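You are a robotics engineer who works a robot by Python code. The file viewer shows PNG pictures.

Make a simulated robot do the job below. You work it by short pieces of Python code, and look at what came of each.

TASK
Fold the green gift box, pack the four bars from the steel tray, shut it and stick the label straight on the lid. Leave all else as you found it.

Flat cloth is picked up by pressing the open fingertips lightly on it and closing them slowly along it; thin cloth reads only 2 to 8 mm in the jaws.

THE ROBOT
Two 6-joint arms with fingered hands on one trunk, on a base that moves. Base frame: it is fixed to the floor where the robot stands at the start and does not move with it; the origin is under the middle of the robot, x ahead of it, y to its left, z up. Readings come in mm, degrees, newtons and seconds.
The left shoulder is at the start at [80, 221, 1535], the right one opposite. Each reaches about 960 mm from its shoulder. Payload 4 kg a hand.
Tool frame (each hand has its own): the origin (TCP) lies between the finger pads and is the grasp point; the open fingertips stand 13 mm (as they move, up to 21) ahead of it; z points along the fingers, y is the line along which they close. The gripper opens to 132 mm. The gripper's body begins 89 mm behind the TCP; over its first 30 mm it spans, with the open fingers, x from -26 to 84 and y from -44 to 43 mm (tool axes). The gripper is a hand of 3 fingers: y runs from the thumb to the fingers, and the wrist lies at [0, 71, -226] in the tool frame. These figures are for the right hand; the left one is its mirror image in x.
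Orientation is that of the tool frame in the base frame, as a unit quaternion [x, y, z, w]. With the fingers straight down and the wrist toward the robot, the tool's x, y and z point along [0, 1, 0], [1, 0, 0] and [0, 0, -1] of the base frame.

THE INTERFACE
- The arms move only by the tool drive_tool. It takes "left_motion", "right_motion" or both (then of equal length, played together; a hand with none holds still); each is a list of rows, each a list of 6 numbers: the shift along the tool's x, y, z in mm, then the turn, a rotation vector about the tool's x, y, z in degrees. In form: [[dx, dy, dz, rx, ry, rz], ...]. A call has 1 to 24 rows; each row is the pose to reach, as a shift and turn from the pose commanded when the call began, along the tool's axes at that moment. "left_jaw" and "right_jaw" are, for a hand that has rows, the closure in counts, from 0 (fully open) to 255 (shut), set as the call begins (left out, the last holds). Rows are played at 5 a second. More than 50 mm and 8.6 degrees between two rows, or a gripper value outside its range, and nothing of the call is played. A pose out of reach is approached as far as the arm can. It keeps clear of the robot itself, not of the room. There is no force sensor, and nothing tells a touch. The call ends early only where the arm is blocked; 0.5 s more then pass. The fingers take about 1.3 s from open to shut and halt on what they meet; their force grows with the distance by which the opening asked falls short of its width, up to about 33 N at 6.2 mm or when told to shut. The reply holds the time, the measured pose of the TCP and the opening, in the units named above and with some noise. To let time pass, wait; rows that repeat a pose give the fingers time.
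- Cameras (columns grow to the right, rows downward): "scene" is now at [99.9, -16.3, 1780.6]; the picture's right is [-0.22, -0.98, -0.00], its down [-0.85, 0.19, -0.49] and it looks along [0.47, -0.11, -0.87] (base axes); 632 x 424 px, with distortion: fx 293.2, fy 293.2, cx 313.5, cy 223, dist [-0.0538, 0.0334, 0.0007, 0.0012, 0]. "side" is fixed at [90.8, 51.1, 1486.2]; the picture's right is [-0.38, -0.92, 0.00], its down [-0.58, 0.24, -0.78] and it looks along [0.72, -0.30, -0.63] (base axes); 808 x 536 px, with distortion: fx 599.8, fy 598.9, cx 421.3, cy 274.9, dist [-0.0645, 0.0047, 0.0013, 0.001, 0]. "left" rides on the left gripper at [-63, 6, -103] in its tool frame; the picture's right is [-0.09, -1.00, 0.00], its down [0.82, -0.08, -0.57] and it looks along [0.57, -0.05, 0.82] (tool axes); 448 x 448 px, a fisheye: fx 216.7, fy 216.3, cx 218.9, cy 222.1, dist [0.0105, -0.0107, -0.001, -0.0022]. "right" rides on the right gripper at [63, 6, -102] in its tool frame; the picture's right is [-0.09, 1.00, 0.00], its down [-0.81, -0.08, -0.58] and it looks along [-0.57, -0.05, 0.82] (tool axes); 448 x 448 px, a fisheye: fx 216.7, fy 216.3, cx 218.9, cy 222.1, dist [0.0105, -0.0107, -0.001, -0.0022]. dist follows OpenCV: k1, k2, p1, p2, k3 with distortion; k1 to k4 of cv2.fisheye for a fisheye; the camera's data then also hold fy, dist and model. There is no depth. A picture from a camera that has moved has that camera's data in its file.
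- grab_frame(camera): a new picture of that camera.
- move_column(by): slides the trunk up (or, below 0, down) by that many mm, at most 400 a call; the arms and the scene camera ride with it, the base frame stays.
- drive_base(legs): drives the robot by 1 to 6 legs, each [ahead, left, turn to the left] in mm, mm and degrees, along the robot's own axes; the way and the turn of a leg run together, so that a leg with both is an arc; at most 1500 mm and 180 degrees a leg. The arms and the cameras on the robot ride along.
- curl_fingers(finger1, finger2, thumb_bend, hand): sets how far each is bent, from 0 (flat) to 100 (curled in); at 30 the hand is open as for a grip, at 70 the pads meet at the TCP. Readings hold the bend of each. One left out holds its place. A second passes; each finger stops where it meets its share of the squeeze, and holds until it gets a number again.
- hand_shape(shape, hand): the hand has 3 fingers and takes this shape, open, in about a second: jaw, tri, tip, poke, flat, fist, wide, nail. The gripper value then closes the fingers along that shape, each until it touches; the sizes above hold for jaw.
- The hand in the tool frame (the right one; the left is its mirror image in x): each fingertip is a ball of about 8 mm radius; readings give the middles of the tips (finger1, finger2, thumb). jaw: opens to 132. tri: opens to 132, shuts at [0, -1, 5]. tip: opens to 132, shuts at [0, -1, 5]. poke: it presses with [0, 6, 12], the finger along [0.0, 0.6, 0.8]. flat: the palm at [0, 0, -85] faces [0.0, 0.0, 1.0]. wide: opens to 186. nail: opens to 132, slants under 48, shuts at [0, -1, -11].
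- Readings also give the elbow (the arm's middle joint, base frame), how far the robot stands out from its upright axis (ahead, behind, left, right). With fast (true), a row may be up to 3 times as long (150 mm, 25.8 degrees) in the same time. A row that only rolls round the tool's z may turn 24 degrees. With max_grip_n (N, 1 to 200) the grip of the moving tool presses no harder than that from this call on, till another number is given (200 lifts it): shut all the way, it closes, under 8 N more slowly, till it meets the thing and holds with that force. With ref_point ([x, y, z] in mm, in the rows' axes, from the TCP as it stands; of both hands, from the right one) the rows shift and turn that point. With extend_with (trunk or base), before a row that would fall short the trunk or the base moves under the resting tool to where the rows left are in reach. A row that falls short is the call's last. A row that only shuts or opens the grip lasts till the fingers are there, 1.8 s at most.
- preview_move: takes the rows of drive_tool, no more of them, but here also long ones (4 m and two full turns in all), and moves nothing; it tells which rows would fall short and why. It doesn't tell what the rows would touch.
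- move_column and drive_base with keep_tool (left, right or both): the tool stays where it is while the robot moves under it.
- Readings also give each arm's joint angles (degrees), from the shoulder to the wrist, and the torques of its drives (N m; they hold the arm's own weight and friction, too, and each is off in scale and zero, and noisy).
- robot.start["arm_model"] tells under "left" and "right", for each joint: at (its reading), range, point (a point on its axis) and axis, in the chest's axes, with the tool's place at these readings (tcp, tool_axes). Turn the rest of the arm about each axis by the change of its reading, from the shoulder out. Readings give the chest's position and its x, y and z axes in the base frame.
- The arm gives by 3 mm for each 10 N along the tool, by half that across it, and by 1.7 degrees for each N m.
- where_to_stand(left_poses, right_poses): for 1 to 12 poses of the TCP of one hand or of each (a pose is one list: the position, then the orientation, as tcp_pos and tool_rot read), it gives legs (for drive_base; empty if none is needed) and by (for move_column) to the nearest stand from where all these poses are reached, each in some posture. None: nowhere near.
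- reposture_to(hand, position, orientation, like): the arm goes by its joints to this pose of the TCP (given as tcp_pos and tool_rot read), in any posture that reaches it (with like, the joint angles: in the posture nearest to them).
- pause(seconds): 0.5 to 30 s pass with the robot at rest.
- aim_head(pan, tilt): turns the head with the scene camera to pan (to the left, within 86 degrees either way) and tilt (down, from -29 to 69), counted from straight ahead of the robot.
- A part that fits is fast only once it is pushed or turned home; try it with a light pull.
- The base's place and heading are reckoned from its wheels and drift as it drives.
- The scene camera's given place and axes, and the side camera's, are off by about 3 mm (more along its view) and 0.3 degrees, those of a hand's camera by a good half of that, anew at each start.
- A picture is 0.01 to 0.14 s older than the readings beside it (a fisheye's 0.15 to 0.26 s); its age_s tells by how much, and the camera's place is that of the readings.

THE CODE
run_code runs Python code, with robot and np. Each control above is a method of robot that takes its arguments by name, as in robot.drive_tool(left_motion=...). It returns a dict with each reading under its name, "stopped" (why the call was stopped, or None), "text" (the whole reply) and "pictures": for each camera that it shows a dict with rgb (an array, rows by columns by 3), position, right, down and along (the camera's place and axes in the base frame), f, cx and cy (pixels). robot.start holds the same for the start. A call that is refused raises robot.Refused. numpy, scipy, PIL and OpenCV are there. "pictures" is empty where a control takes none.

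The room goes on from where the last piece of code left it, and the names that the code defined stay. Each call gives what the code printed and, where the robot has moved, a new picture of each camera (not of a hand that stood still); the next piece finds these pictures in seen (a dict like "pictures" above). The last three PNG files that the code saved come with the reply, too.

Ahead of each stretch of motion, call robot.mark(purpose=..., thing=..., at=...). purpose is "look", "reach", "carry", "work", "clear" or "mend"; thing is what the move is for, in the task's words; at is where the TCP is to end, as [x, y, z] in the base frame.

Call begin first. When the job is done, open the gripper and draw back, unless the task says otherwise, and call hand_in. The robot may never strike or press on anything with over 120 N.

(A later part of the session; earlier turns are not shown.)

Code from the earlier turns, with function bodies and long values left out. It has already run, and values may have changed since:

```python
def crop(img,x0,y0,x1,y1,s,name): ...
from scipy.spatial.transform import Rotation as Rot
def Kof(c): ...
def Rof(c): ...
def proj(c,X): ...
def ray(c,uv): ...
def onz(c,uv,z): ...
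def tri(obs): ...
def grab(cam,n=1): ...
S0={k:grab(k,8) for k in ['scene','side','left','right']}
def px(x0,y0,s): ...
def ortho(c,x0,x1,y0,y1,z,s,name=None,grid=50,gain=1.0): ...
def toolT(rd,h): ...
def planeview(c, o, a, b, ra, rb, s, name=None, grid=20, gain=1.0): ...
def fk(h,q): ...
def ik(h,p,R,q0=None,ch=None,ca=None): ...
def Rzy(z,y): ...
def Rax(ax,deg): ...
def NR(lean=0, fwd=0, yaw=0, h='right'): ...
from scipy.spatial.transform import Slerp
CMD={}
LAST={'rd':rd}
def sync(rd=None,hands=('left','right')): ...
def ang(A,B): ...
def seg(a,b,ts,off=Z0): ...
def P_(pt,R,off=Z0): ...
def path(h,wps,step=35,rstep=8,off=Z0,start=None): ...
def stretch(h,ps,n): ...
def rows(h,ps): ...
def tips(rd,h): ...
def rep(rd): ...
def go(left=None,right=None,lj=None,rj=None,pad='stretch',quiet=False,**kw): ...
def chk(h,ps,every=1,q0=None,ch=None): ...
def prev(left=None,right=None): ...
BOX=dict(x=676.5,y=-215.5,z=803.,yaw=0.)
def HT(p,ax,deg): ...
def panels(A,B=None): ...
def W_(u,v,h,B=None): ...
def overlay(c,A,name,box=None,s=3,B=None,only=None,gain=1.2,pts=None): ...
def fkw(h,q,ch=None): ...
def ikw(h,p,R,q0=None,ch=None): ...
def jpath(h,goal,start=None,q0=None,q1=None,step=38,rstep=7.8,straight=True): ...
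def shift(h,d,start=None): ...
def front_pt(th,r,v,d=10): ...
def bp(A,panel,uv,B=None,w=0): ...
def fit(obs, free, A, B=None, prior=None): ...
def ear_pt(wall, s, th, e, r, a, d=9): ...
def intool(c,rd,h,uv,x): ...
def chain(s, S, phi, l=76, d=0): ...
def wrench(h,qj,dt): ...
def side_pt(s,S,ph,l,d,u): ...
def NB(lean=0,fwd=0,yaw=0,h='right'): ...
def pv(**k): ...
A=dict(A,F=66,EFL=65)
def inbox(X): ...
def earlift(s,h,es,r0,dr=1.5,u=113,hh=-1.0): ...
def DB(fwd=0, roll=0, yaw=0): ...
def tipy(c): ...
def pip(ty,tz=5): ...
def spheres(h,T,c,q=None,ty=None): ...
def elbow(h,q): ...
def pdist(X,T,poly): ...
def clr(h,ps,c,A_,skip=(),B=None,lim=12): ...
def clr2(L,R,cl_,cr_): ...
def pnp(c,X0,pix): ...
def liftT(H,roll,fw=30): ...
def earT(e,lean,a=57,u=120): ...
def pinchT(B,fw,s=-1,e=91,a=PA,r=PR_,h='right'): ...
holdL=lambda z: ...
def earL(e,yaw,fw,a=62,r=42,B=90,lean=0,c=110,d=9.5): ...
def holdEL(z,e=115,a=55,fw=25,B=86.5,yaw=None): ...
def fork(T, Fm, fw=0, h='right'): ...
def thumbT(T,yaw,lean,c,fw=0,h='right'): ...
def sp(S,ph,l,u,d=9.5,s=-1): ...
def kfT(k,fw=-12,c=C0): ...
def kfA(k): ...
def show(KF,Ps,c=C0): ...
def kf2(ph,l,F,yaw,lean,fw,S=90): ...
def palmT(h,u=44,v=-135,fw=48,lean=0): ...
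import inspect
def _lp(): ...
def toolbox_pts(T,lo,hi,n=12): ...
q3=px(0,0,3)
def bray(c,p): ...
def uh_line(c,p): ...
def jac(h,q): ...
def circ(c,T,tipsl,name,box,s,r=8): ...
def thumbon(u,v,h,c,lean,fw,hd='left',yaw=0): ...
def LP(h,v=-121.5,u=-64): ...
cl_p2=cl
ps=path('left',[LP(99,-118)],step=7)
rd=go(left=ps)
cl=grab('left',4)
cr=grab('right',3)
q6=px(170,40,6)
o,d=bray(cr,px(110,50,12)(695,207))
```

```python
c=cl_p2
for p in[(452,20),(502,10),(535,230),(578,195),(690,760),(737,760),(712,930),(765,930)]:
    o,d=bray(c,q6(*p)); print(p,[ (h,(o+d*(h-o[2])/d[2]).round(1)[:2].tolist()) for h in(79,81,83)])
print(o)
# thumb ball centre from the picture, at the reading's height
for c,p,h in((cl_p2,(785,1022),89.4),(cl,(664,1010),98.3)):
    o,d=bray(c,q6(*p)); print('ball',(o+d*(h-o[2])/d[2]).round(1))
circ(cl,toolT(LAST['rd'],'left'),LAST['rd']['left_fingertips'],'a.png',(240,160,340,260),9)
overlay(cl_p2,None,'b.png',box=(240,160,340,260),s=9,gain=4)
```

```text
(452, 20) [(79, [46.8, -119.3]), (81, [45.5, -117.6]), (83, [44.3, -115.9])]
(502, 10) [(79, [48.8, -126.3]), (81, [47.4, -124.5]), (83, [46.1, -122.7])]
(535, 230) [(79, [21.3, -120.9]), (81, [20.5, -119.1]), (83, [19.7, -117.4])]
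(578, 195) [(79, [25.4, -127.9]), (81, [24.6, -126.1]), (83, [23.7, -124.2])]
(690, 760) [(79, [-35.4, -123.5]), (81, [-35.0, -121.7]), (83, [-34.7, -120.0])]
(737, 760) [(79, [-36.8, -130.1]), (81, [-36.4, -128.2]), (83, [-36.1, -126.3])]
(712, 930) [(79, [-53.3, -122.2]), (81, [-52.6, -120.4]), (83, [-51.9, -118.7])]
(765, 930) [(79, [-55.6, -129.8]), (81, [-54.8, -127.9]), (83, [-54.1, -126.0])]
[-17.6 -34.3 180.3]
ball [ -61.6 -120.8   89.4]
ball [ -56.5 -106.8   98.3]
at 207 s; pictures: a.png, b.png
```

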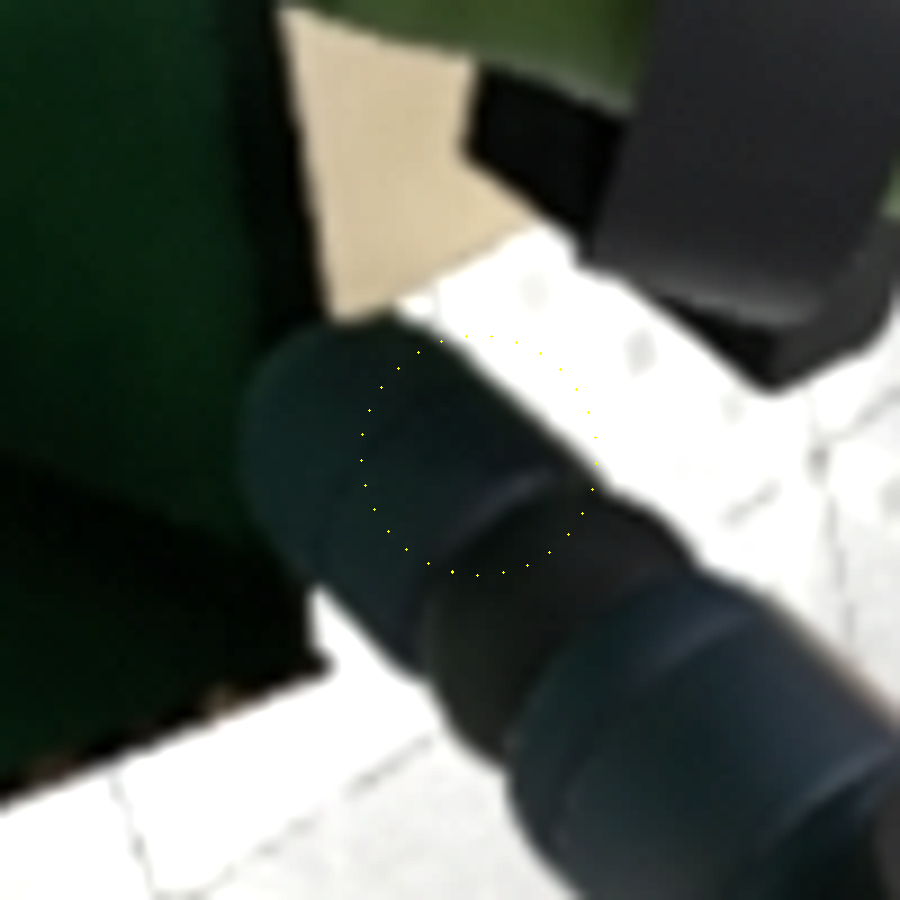

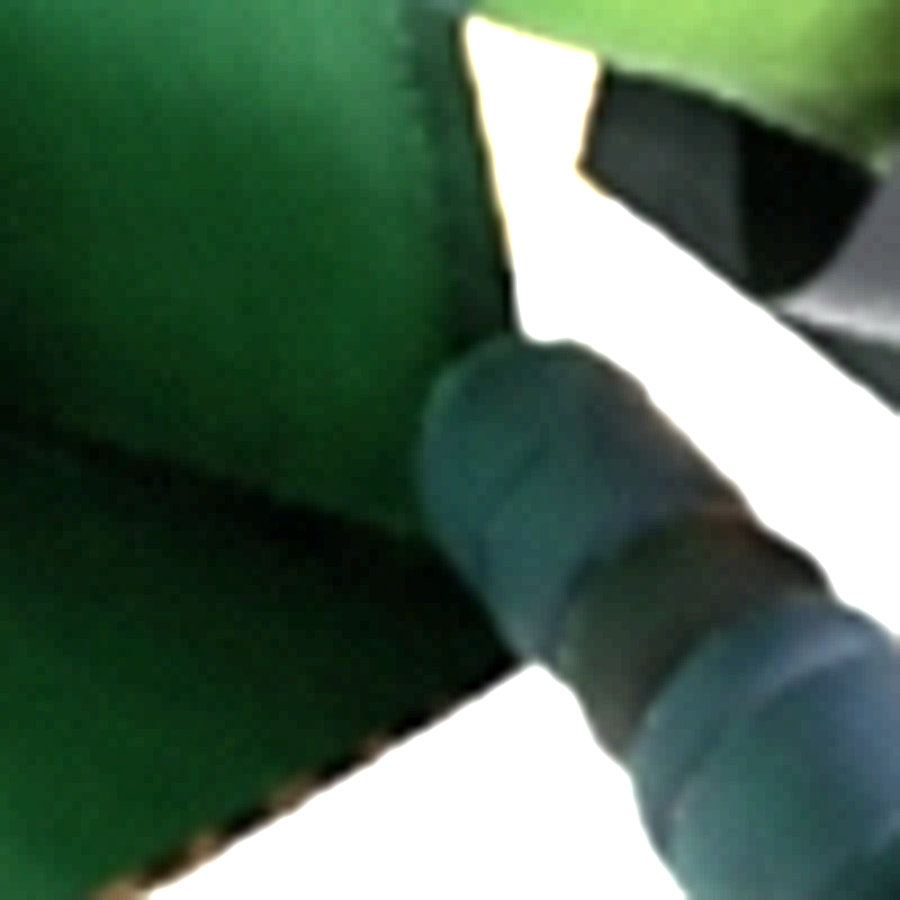

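```python
r_=robot.grab_frame(camera='left'); print([k for k in r_.keys()]); print(r_.get('left_fingertips'),r_.get('left_width'))
cs=grab('scene',5)
# refit the box from the left camera
obs=[(cl,'base',((79.5,-100),(79.5,100)),q3(*p)) for p in[(570,162),(400,182),(200,235),(50,300)]]
obs+=[(cl,'base',((-79.5,-100),(-79.5,100)),q3(*p)) for p in[(660,625),(520,672),(140,797),(15,842)]]
for o in obs: print(inbox(onz(cl,o[3],802)))
for p in[(390,443),(200,475),(10,530),(440,1068),(205,1000),(27,942),(603,410),(627,1090)]: print('r',inbox(onz(cr,q3(*p),802)))
for p in[(825,705),(600,790),(350,878),(10,965)]:
    o,d=bray(cl,q3(*p)); print('front top',(o+d*(77-o[2])/d[2]).round(1))
for p in[(400,187),(200,255),(10,350)]:
    o,d=bray(cr,q3(*p)); print('back top',(o+d*(77-o[2])/d[2]).round(1))
overlay(cs,None,'a.png',box=(180,135,400,315),s=6,gain=1.8)
```

```text
['stopped', 'text', 'taken', 'pictures']
None None
[[  90.5 -118.7    0. ]]
[[ 93.4 -62.7   0. ]]
[[97.   2.3  0. ]]
[[101.1  58.9   0. ]]
[[ -71.1 -105.9    0. ]]
[[-69.6 -57.4   0. ]]
[[-62.4  75.9   0. ]]
[[-59.2 139.2   0. ]]
r [[ 92.2 -75.6   0. ]]
r [[ 96.2 -15.9   0. ]]
r [[102.3  92.1   0. ]]
r [[-73.7 -61.7   0. ]]
r [[-62.   23.9   0. ]]
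r [[-61.8 147.4   0. ]]
r [[  92.1 -125.6    0. ]]
r [[ -79.1 -114.8    0. ]]
front top [ -82.2 -113.4   77. ]
front top [-78.7 -56.7  77. ]
front top [-76.2  -2.1  77. ]
front top [-69.   97.3  77. ]
back top [ 100.9 -112.2   77. ]
back top [102.2 -82.1  77. ]
back top [107.1 -30.6  77. ]
at 207 s; pictures: a.png
```

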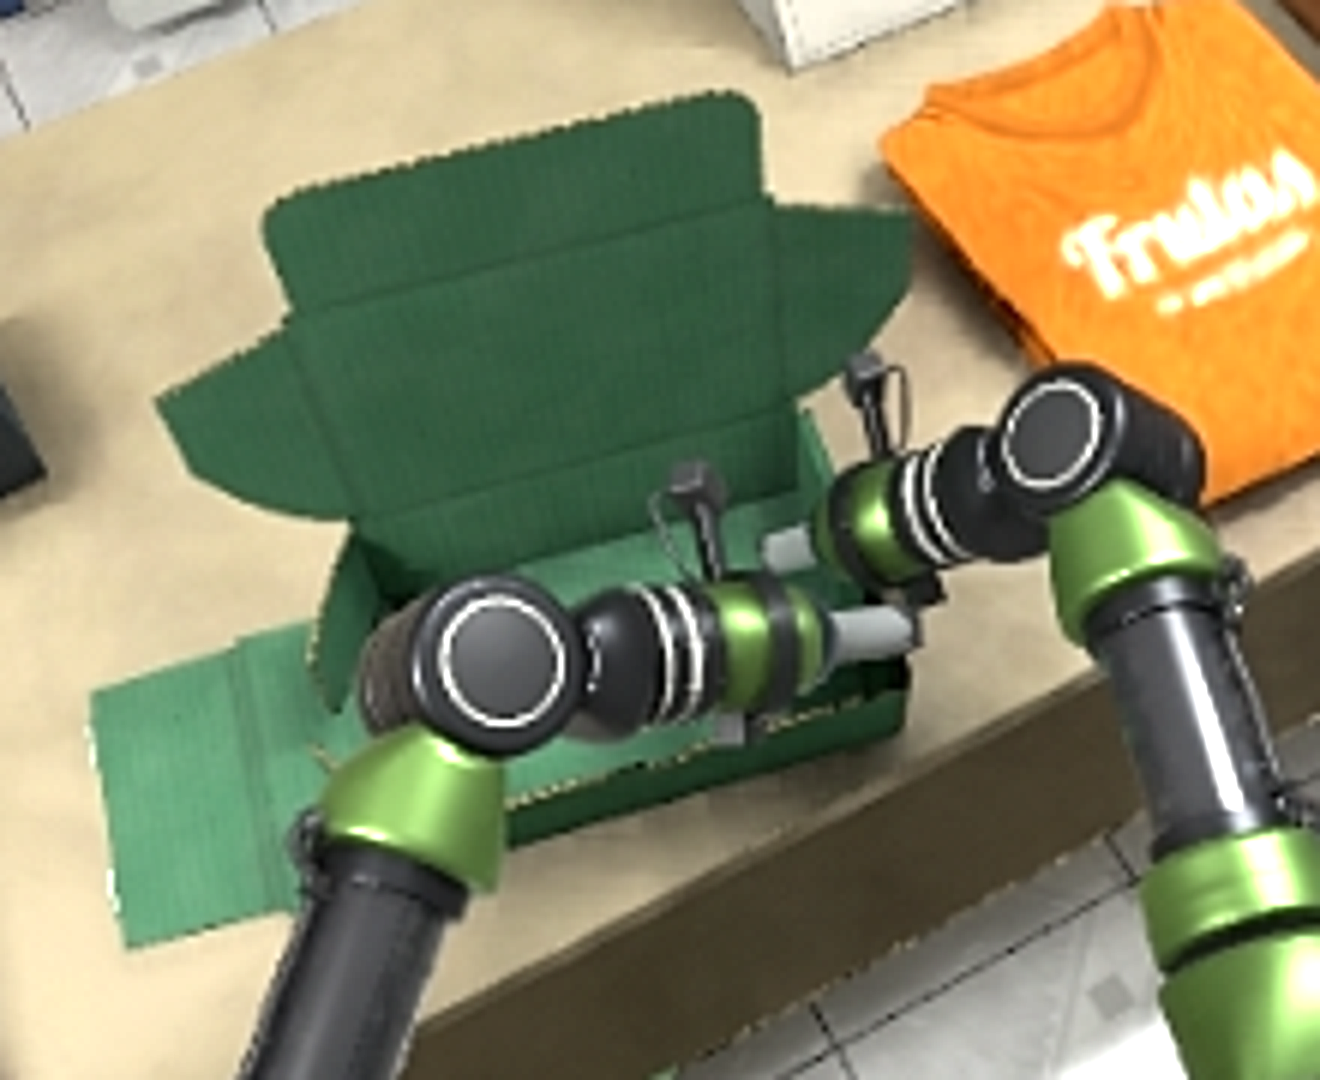

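```python
q2=px(0,0,2); c=S0['side']
Ls=[onz(c,q2(*p),802) for p in[(705,724),(742,806)]]; Rs=[onz(c,q2(*p),802) for p in[(987,643),(1038,714)]]
print([np.linalg.norm(a-b) for a,b in zip(Ls,Rs)],np.linalg.norm(Ls[0]-Ls[1]),np.linalg.norm(Rs[0]-Rs[1]))
o=(Ls[0]+Ls[1]+Rs[0]+Rs[1])/4; bv=(Ls[0]+Ls[1]-Rs[0]-Rs[1]); bv/=np.linalg.norm(bv); au=np.array([bv[1],-bv[0],0])
im=planeview(c,o,-bv,-au,(-310,310),(-410,180),2.2,'a.png',grid=20,gain=1.4)
```

```text
[np.float64(243.6666730981211), np.float64(242.12823741886064)] 86.81497716447237 86.8192291362902
at 207 s; pictures: a.png
```

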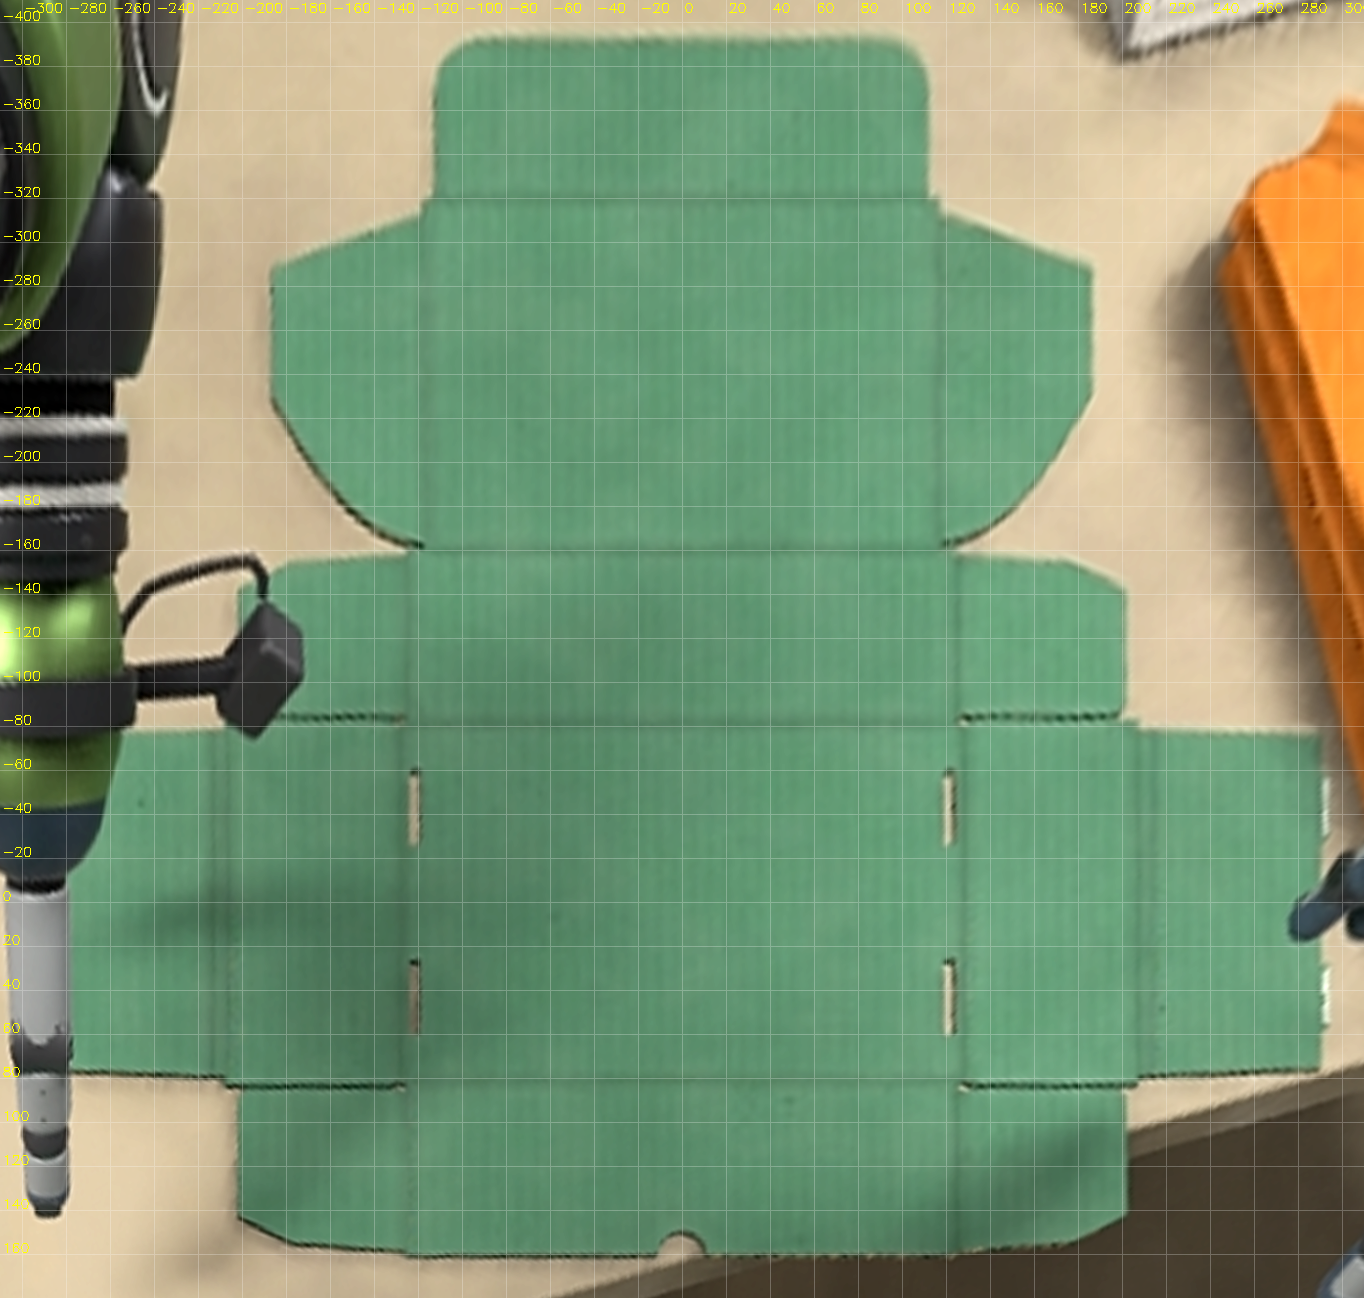

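```python
src=inspect.getsource(panels)
for a,b in(('126','127.5'),('123.5','125'),('206','207.5'),('213','214.5'),('289','290.5'),('201','202')): src=src.replace(a,b)
exec(src)
c0=W_(15.5,8.3,0); BOX.update(x=float(c0[0]),y=float(c0[1]),yaw=float(BOX['yaw']-3.2)); Rb=Rax([0,0,1],BOX['yaw']); dv=Rb[:,1]
print(BOX)
A.update(F=83,B=81.5,EBL=52,EFL=66)
overlay(cl,A,'b.png',s=3,gain=2.0,only=['base','F','B','IR','SR'])
overlay(cs,A,'a.png',box=(180,135,400,315),s=6,gain=1.8,B=dict(BOX,x=BOX['x']+6,y=BOX['y']-4))
for rho in(55,65,75):
  for fw in(0,8):
    R=DB(fw,-rho,0); T=(W_(0,110,45),R)
    q,e=ikw('left',*T); print(rho,fw,(Rb.T@R[:,2]).round(2),q,round(e,1),inbox(T[0]+R@[0,71,-226]))
```

```text
{'x': 649.3998123446644, 'y': -231.13152232117372, 'z': 802.0, 'yaw': 4.76799474102641}
55 0 [ 0.  -0.8 -0.6] [   7.4   25.6    0.    41.3   44.  -115.   -23.4] 28.2 [[ 71.  295.1 174.6]]
55 8 [ 0.1 -0.8 -0.6] [   8.3   13.6    0.    64.3   48.6 -115.   -13.2] 9.6 [[ 38.9 301.4 179. ]]
65 0 [ 0.  -0.9 -0.4] [   9.8   34.9    0.    20.2   44.  -115.   -37.2] 12.8 [[ 71.  314.8 140.5]]
65 8 [ 0.1 -0.9 -0.4] [  10.9   17.2    0.    52.7   53.1 -115.   -23.1] 8.3 [[ 38.9 321.8 143.8]]
75 0 [ 0.  -1.  -0.3] [  11.5   36.8    0.    12.1   46.8 -113.6  -45.8] 4.1 [[ 71.  328.3 103.5]]
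75 8 [ 0.1 -1.  -0.3] [  12.7   24.9    0.    33.1   55.1 -115.   -36.7] 3.5 [[ 38.9 335.7 105.5]]
at 207 s; pictures: b.png, a.png
```

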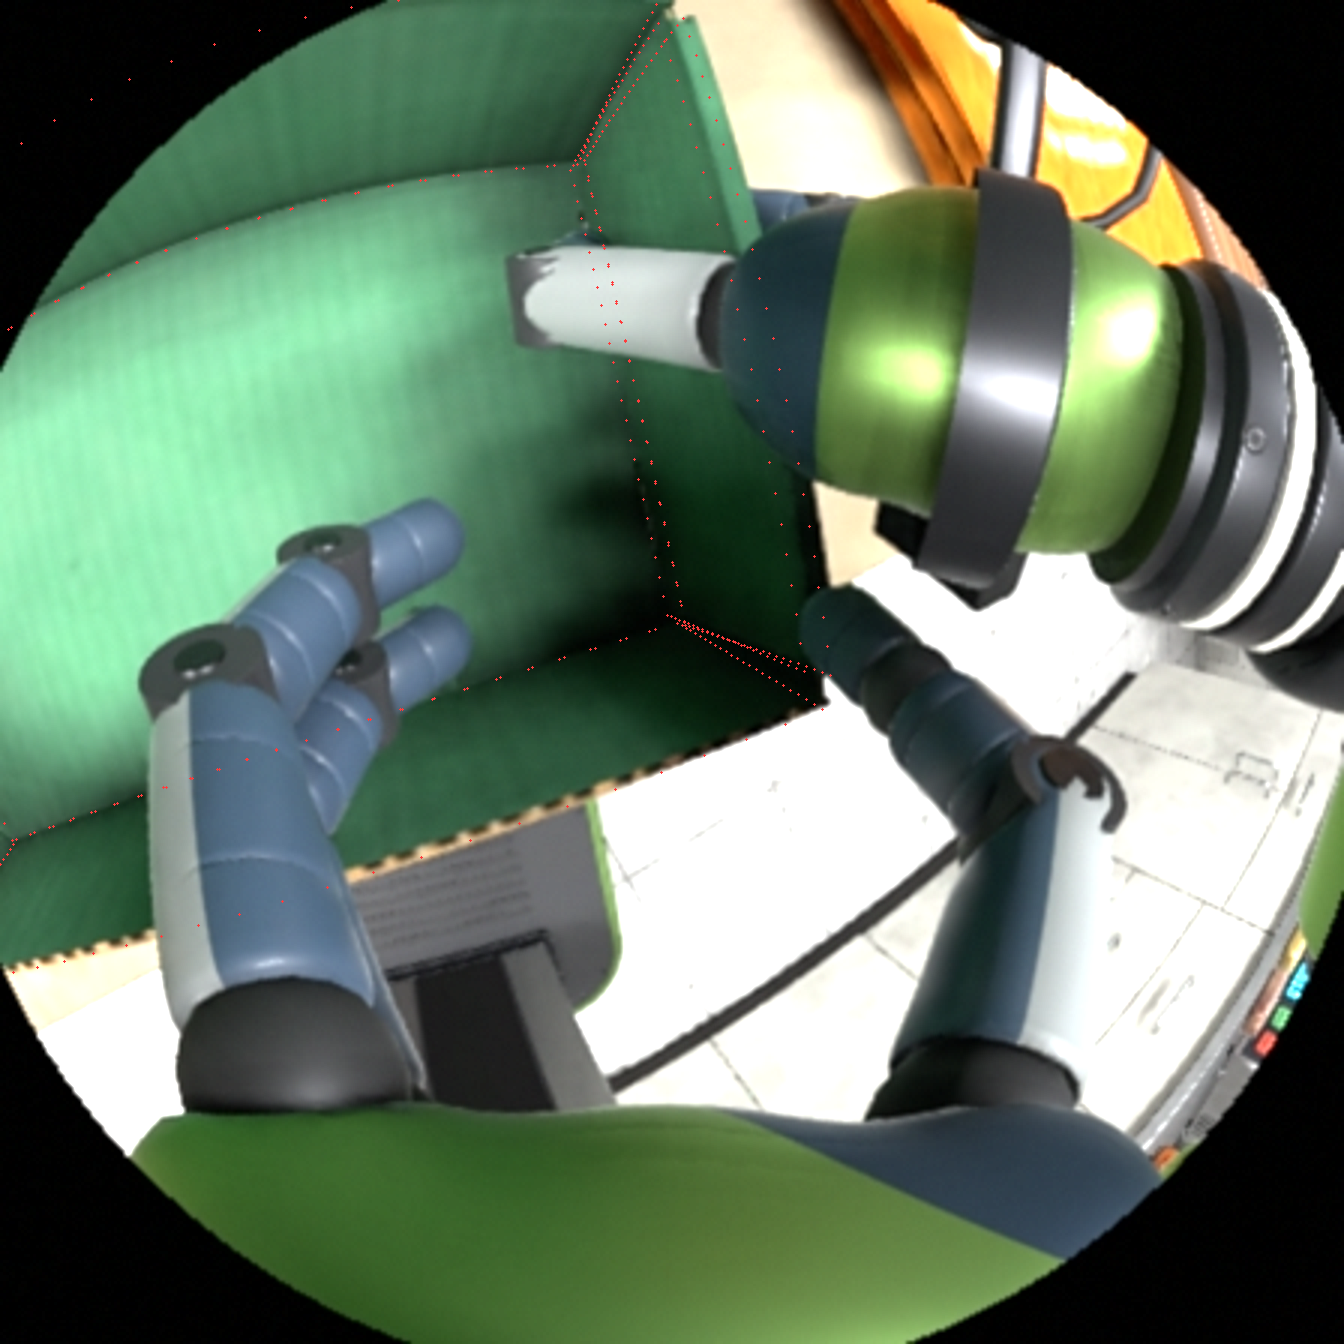

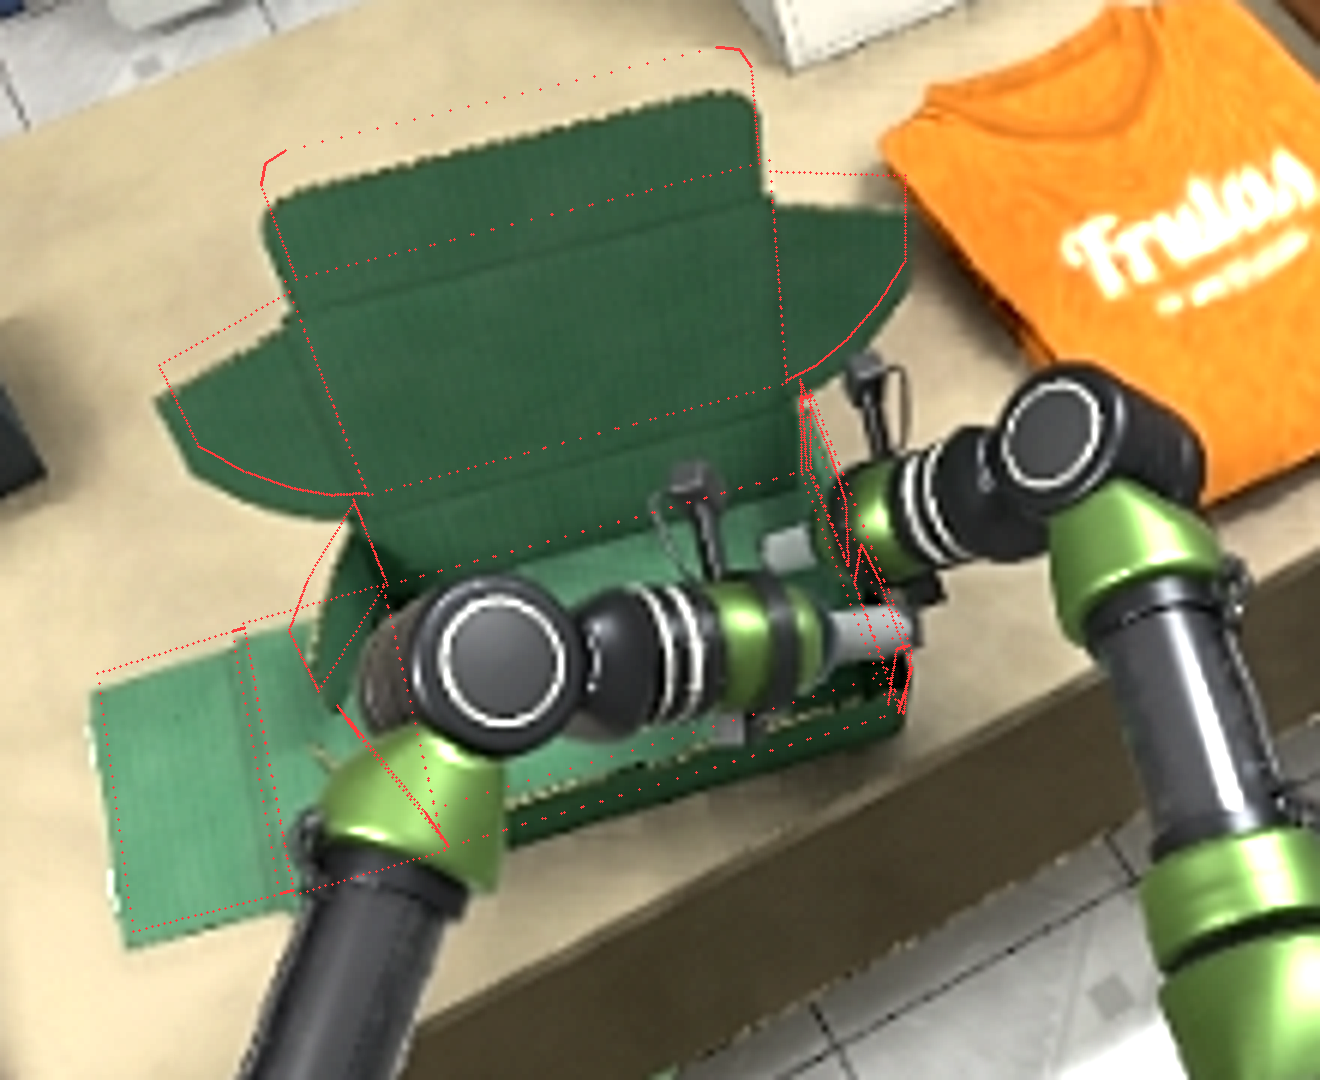

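```python
def SPAN(v,h=44,rho=58,u=0): return (W_(u,v,h),DB(0,-rho,0)@Rax([0,0,1],180))
for rho in(50,58,66):
    T=SPAN(110,rho=rho); q,e=ikw('left',*T,q0=[0,0,0,90,60,-50,150]); print(rho,q,round(e,1),'wrist',inbox(T[0]+T[1]@[0,71,-226]),'cam',inbox(T[0]+T[1]@[-63,6,-104]))
print(CMD['left'][0],inbox(CMD['left'][0]))
print(robot.start['text'][:100])
```

```text
50 [  6.8  -3.9   0.   87.8  55.3 -47.7 172. ] 1.0 wrist [[-71.  283.1 189.3]] cam [[ -6.  230.2  62.6]]
58 [  9.7  -2.8   0.   82.4  67.1 -49.3 165.3] 0.0 wrist [[-71.  301.7 163.8]] cam [[ -6.  231.6  45.7]]
66 [ 12.1  -1.    0.   75.7  78.6 -52.  158.5] 0.0 wrist [[-71.  316.5 135.9]] cam [[ -6.  230.6  28.7]]
[ 596.2 -325.   889.1] [[-60.8 -89.1  87.1]]
clock: 0.0
left_tcp_pos: [562.3, 73.0, 897.7]
left_tool_rot: [0.708, 0.706, 0.0, -0.001]
left_width:
at 207 s; pictures: none, as the robot has not moved
```

```python
def spline(h,wps,step=32,rstep=7.5,start=None):
    # smooth path through way points (positions by a spline, turns by a rotation spline)
    from scipy.interpolate import CubicSpline, PchipInterpolator
    from scipy.spatial.transform import RotationSpline
    al=[start or CMD[h]]+list(wps); t=[0]
    for a,b in zip(al,al[1:]): t.append(t[-1]+max(np.linalg.norm(a[0]-b[0])/step,ang(a[1],b[1])/rstep,.3))
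    P=PchipInterpolator(t,np.array([a[0] for a in al])); S=Slerp(t,Rot.from_matrix([a[1] for a in al]))
    for n in range(max(1,int(t[-1])),200):
        s=np.arange(1,n+1)/n; s=np.clip(s*t[-1],0,t[-1]); out=[(P(x),S(x).as_matrix()) for x in s]; b=[al[0]]+out
        if max(np.linalg.norm(a[0]-c[0]) for a,c in zip(b,out))<=step*1.25 and max(ang(a[1],c[1]) for a,c in zip(b,out))<=min(8.4,rstep*1.1): return out
L0=CMD['left']; Lpre=SPAN(160,45,60)
def mix(a,b,t): return seg(a,b,[t])[0][1]
w1=(W_(-56,-55,128),mix(L0,Lpre,.06)); w2=(W_(-35,60,140),mix(L0,Lpre,.45)); w3=(W_(-10,165,112),mix(L0,Lpre,.85))
ps=spline('left',[w1,w2,w3,Lpre],step=36)
chk('left',ps,every=2)
clr('left',ps,np.linspace(110,0,len(ps)).clip(0,200)*0+np.r_[np.linspace(110,0,5),np.zeros(len(ps)-5)],A,lim=20)
clr2(ps[:6],[CMD['right']],60,235)
print(len(ps)); pv(left=ps)
```

```text
left 16 rows; worst 0.0 qmin [-20.4  -5.6   0.   79.7  59.  -70.3  98. ] qmax [ 19.1  -1.2   0.  106.6  70.6 -57.3 160.3] end [ 18.4  -1.2   0.   79.7  70.4 -57.3 160.3]
left clear {'F': (13.9, 6, 'f10'), 'EFL': (6.3, 8, 'f20'), 'EBL': (1.5, 14, 'th0'), 'DL': (19.9, 14, 'th0')}
hands (3.6, 0, 'th0', 'body')
16
every row is in reach
at 207 s; pictures: scene, side
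```

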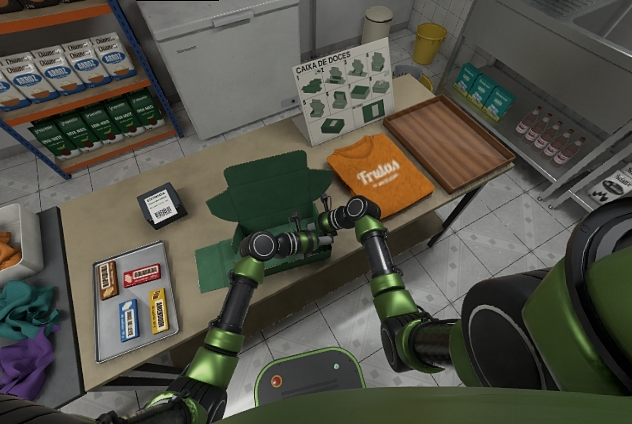

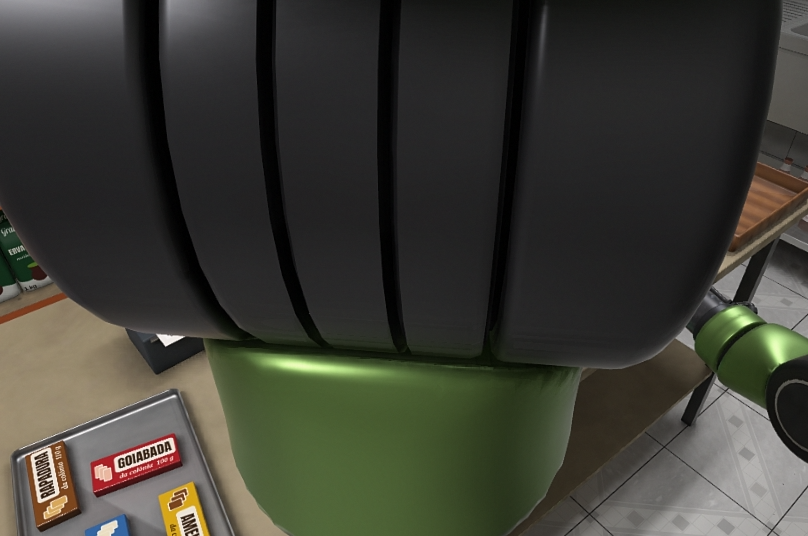

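```python
w1=(W_(-58,-52,134),mix(L0,Lpre,.06)); w2=(W_(-35,66,150),mix(L0,Lpre,.45)); w3=(W_(-8,178,115),mix(L0,Lpre,.88)); Lpre=SPAN(163,45,60)
ps=spline('left',[w1,w2,w3,Lpre],step=36)
clr('left',ps,np.r_[np.full(4,118),np.linspace(118,0,4),np.zeros(len(ps)-8)],A,lim=20)
robot.mark(purpose='reach',thing='front and back walls of the gift box',at=[float(x) for x in SPAN(112,45,60)[0]])
go(left=ps[:4],quiet=True); go(left=ps[4:],lj=0,quiet=True)
rd=robot.hand_shape(shape='wide',hand='left'); LAST['rd']=rd; rep(rd)
cl=grab('left',3); cs=grab('scene',4)
overlay(cl,A,'b.png',s=3,gain=1.6,only=['base','F','B','EFL','EBL','SL'])
overlay(cs,None,'a.png',box=(140,135,360,315),s=6,gain=1.8)
print(inbox(tips(rd,'left')))
```

```text
left clear {'EFL': (10.8, 16, 'f10'), 'EBL': (9.4, 16, 'th0')}
t 212.9 stopped None chest [130.5, -214.4, 1439.3]
left tcp [638.5 -67.3 847.8] err [2.6 1.4 0.8] aerr [-0.   0.  -0.3] w 183.6 q [19.0, -1.0, 0.0, 79.7, 70.5, -58.2, 160.1]
   tips [[536.3, -58.3, 843.4], [538.1, -70.5, 864.2], [738.1, -48.2, 853.9]] local [[-12.3, 101.2, -12.4], [11.8, 100.4, -12.2], [-0.3, -100.8, -12.9]] tq [1.35, 7.01, -0.75, 9.28, 1.06, -0.18, 0.4]
right tcp [ 697.9 -368.9  819.6] err [ 0.5 -0.8  0.6] aerr [-0.2  0.1 -0.1] w 10.0 q [2.5, 1.9, 0.0, 86.2, 46.6, -74.5, 61.1]
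   tips [[709.2, -364.0, 821.6], [688.3, -365.7, 809.6], [695.7, -342.4, 816.1]] local [[11.4, -3.3, 4.0], [-12.8, -4.5, 4.4], [-0.4, -26.6, 3.7]] tq [-0.74, 9.33, -0.59, 4.63, 0.34, 0.01, -0.11]
[[-98.4 181.6  41.4]
 [-97.6 169.4  62.2]
 [103.6 175.   51.9]]
at 213 s; pictures: scene, left, side, b.png, a.png
```

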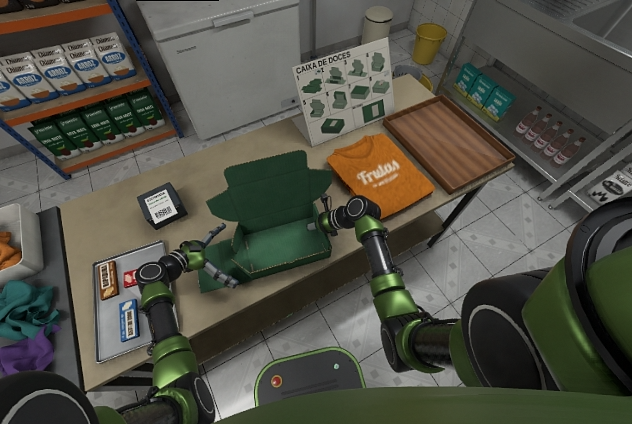

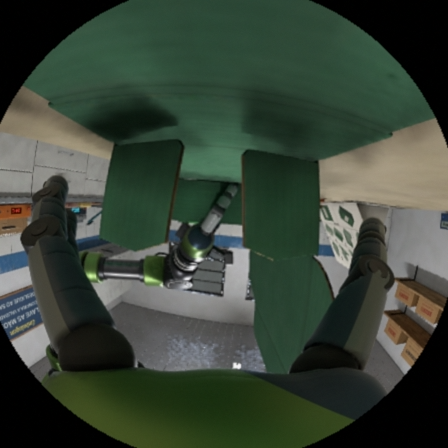

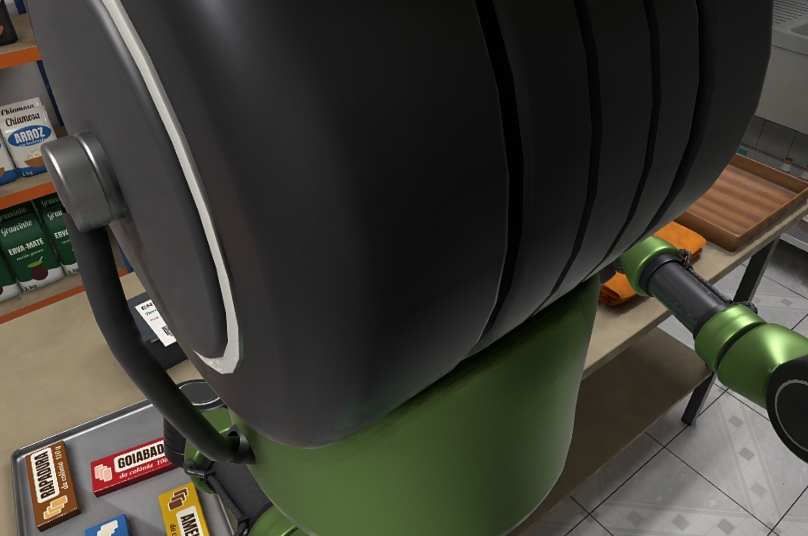

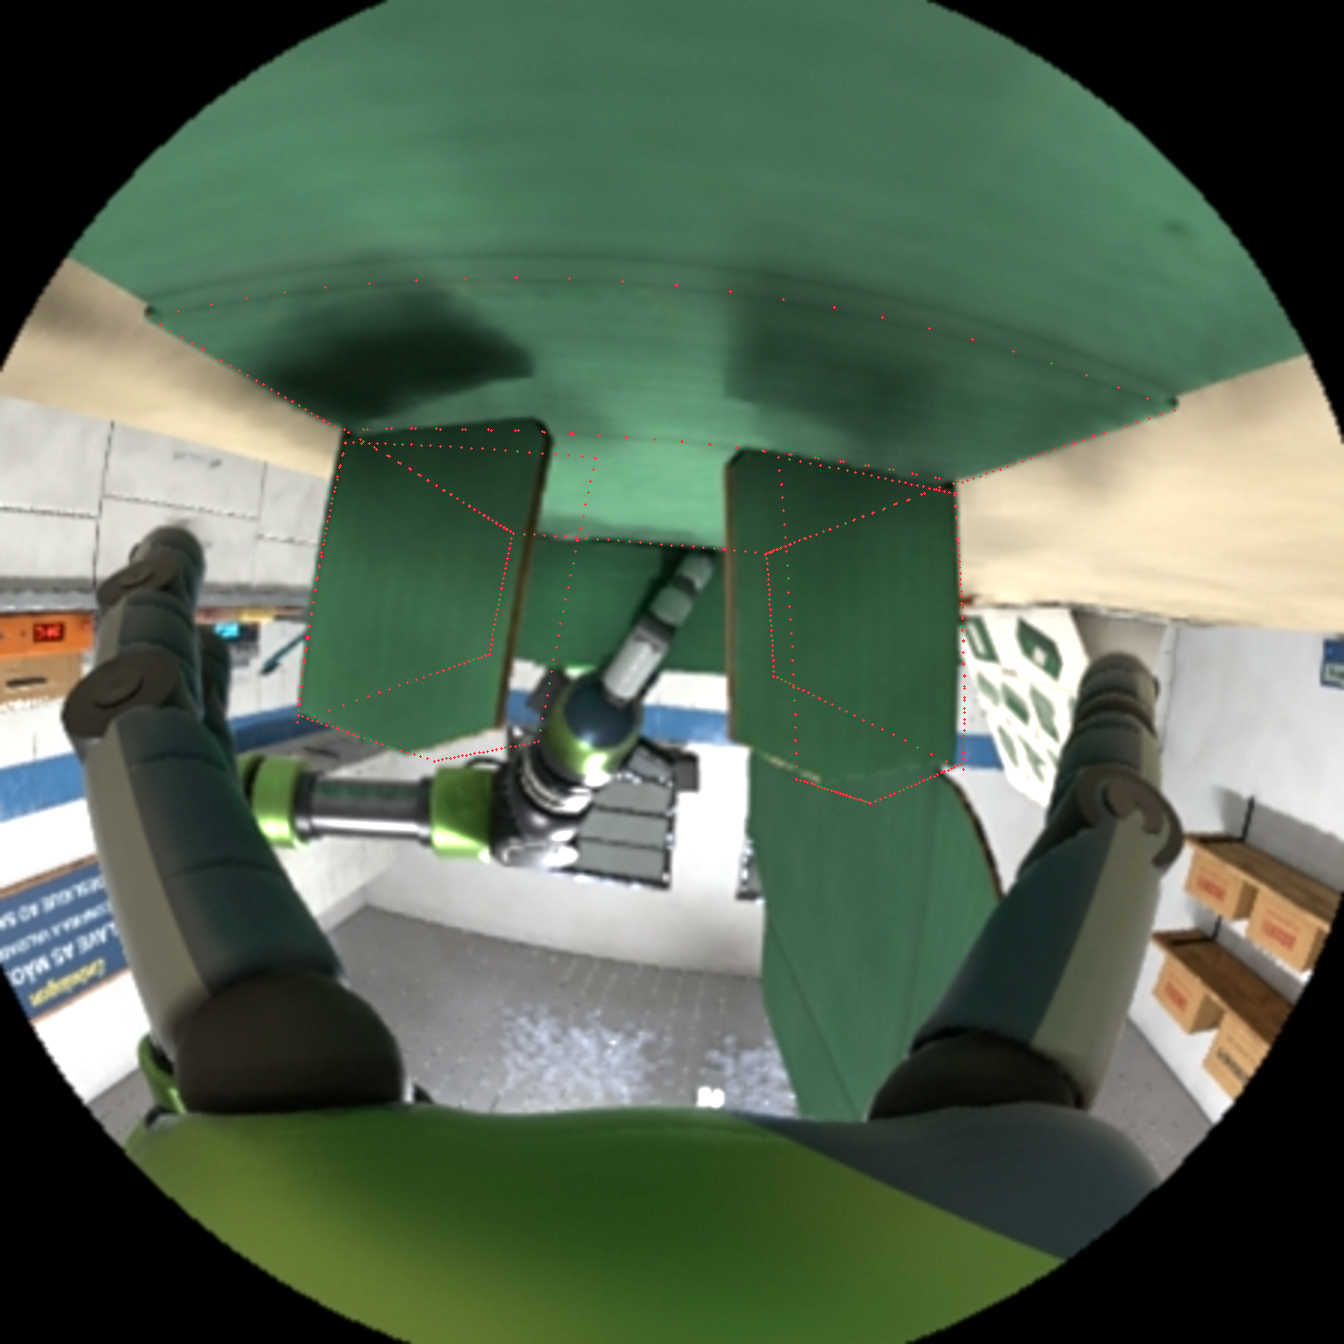

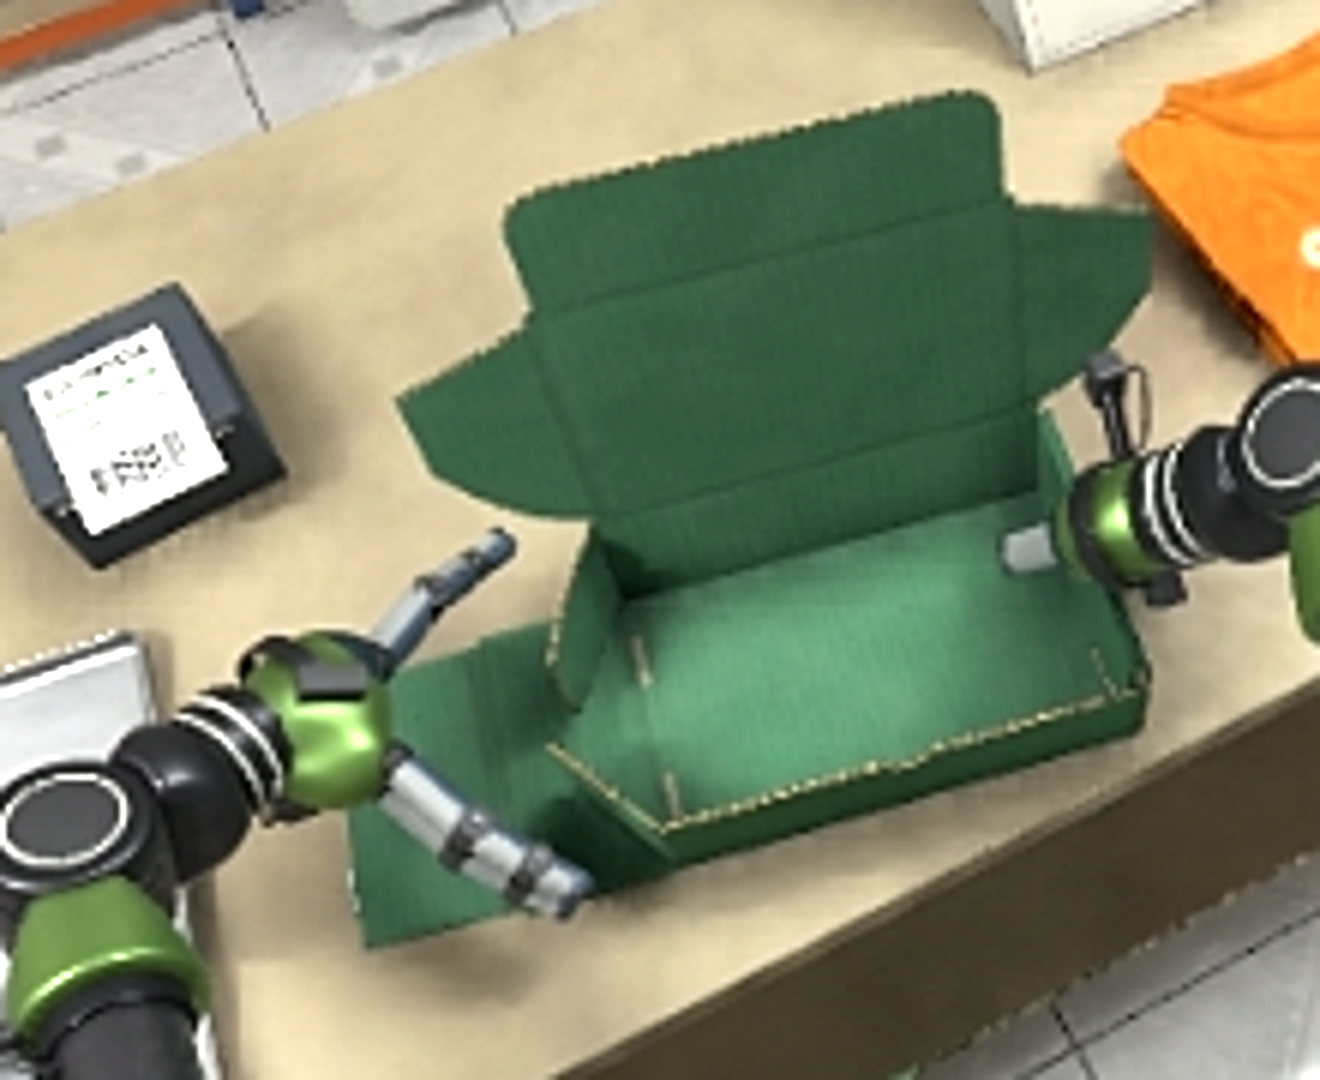

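```python
T1=SPAN(109,45,60,u=-2.3)
robot.mark(purpose='work',thing='front and back walls of the gift box',at=[float(x) for x in T1[0]])
ps=path('left',[SPAN(120,45,60,u=-2.3)],step=22); ps+=path('left',[T1],step=6,start=ps[-1])
go(left=ps,quiet=True)
rd=go(left=[T1]*2+[SPAN(110,45,60,u=-2.3)]*4,lj=50,max_grip_n=14)
cl=grab('left',3); cr=grab('right',3)
overlay(cl,dict(A,F=90,B=90),'b.png',s=3,gain=1.6,only=['base','F','B'])
overlay(cr,None,'a.png',box=(110,50,190,120),s=12,gain=2.0)
print(inbox(tips(rd,'left')),inbox(tips(rd,'right')))
```

```text
t 216.2 stopped None chest [130.6, -214.5, 1439.3]
left tcp [ 640.  -119.5  847.5] err [2.  2.2 0.5] aerr [-0.1 -0.  -0.3] w 171.7 q [10.8, -2.8, 0.0, 81.7, 70.1, -50.7, 163.5]
   tips [[546.3, -114.7, 839.9], [540.5, -124.9, 862.3], [732.7, -104.8, 851.4]] local [[-12.6, 93.0, -6.8], [11.7, 99.6, -9.5], [-0.3, -93.6, -8.3]] tq [0.6, 5.95, -0.7, 8.41, 0.81, -0.48, 0.35]
right tcp [ 698.2 -369.1  819.3] err [ 0.8 -1.   0.3] aerr [-0.2  0.1 -0.1] w 10.2 q [2.5, 1.9, 0.0, 86.2, 46.6, -74.4, 61.0]
   tips [[709.5, -364.2, 821.3], [689.2, -367.6, 810.2], [696.0, -342.6, 815.8]] local [[11.4, -3.3, 4.0], [-12.0, -2.7, 3.8], [-0.4, -26.6, 3.7]] tq [-1.27, 9.08, -0.44, 5.11, 0.4, -0.16, -0.04]
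[[-93.  124.6  37.9]
 [-99.7 114.9  60.3]
 [ 93.5 118.9  49.4]] [[  48.9 -137.6   19.3]
 [  28.4 -139.3    8.2]
 [  37.1 -114.9   13.8]]
at 216 s; pictures: scene, left, side, b.png, a.png
```

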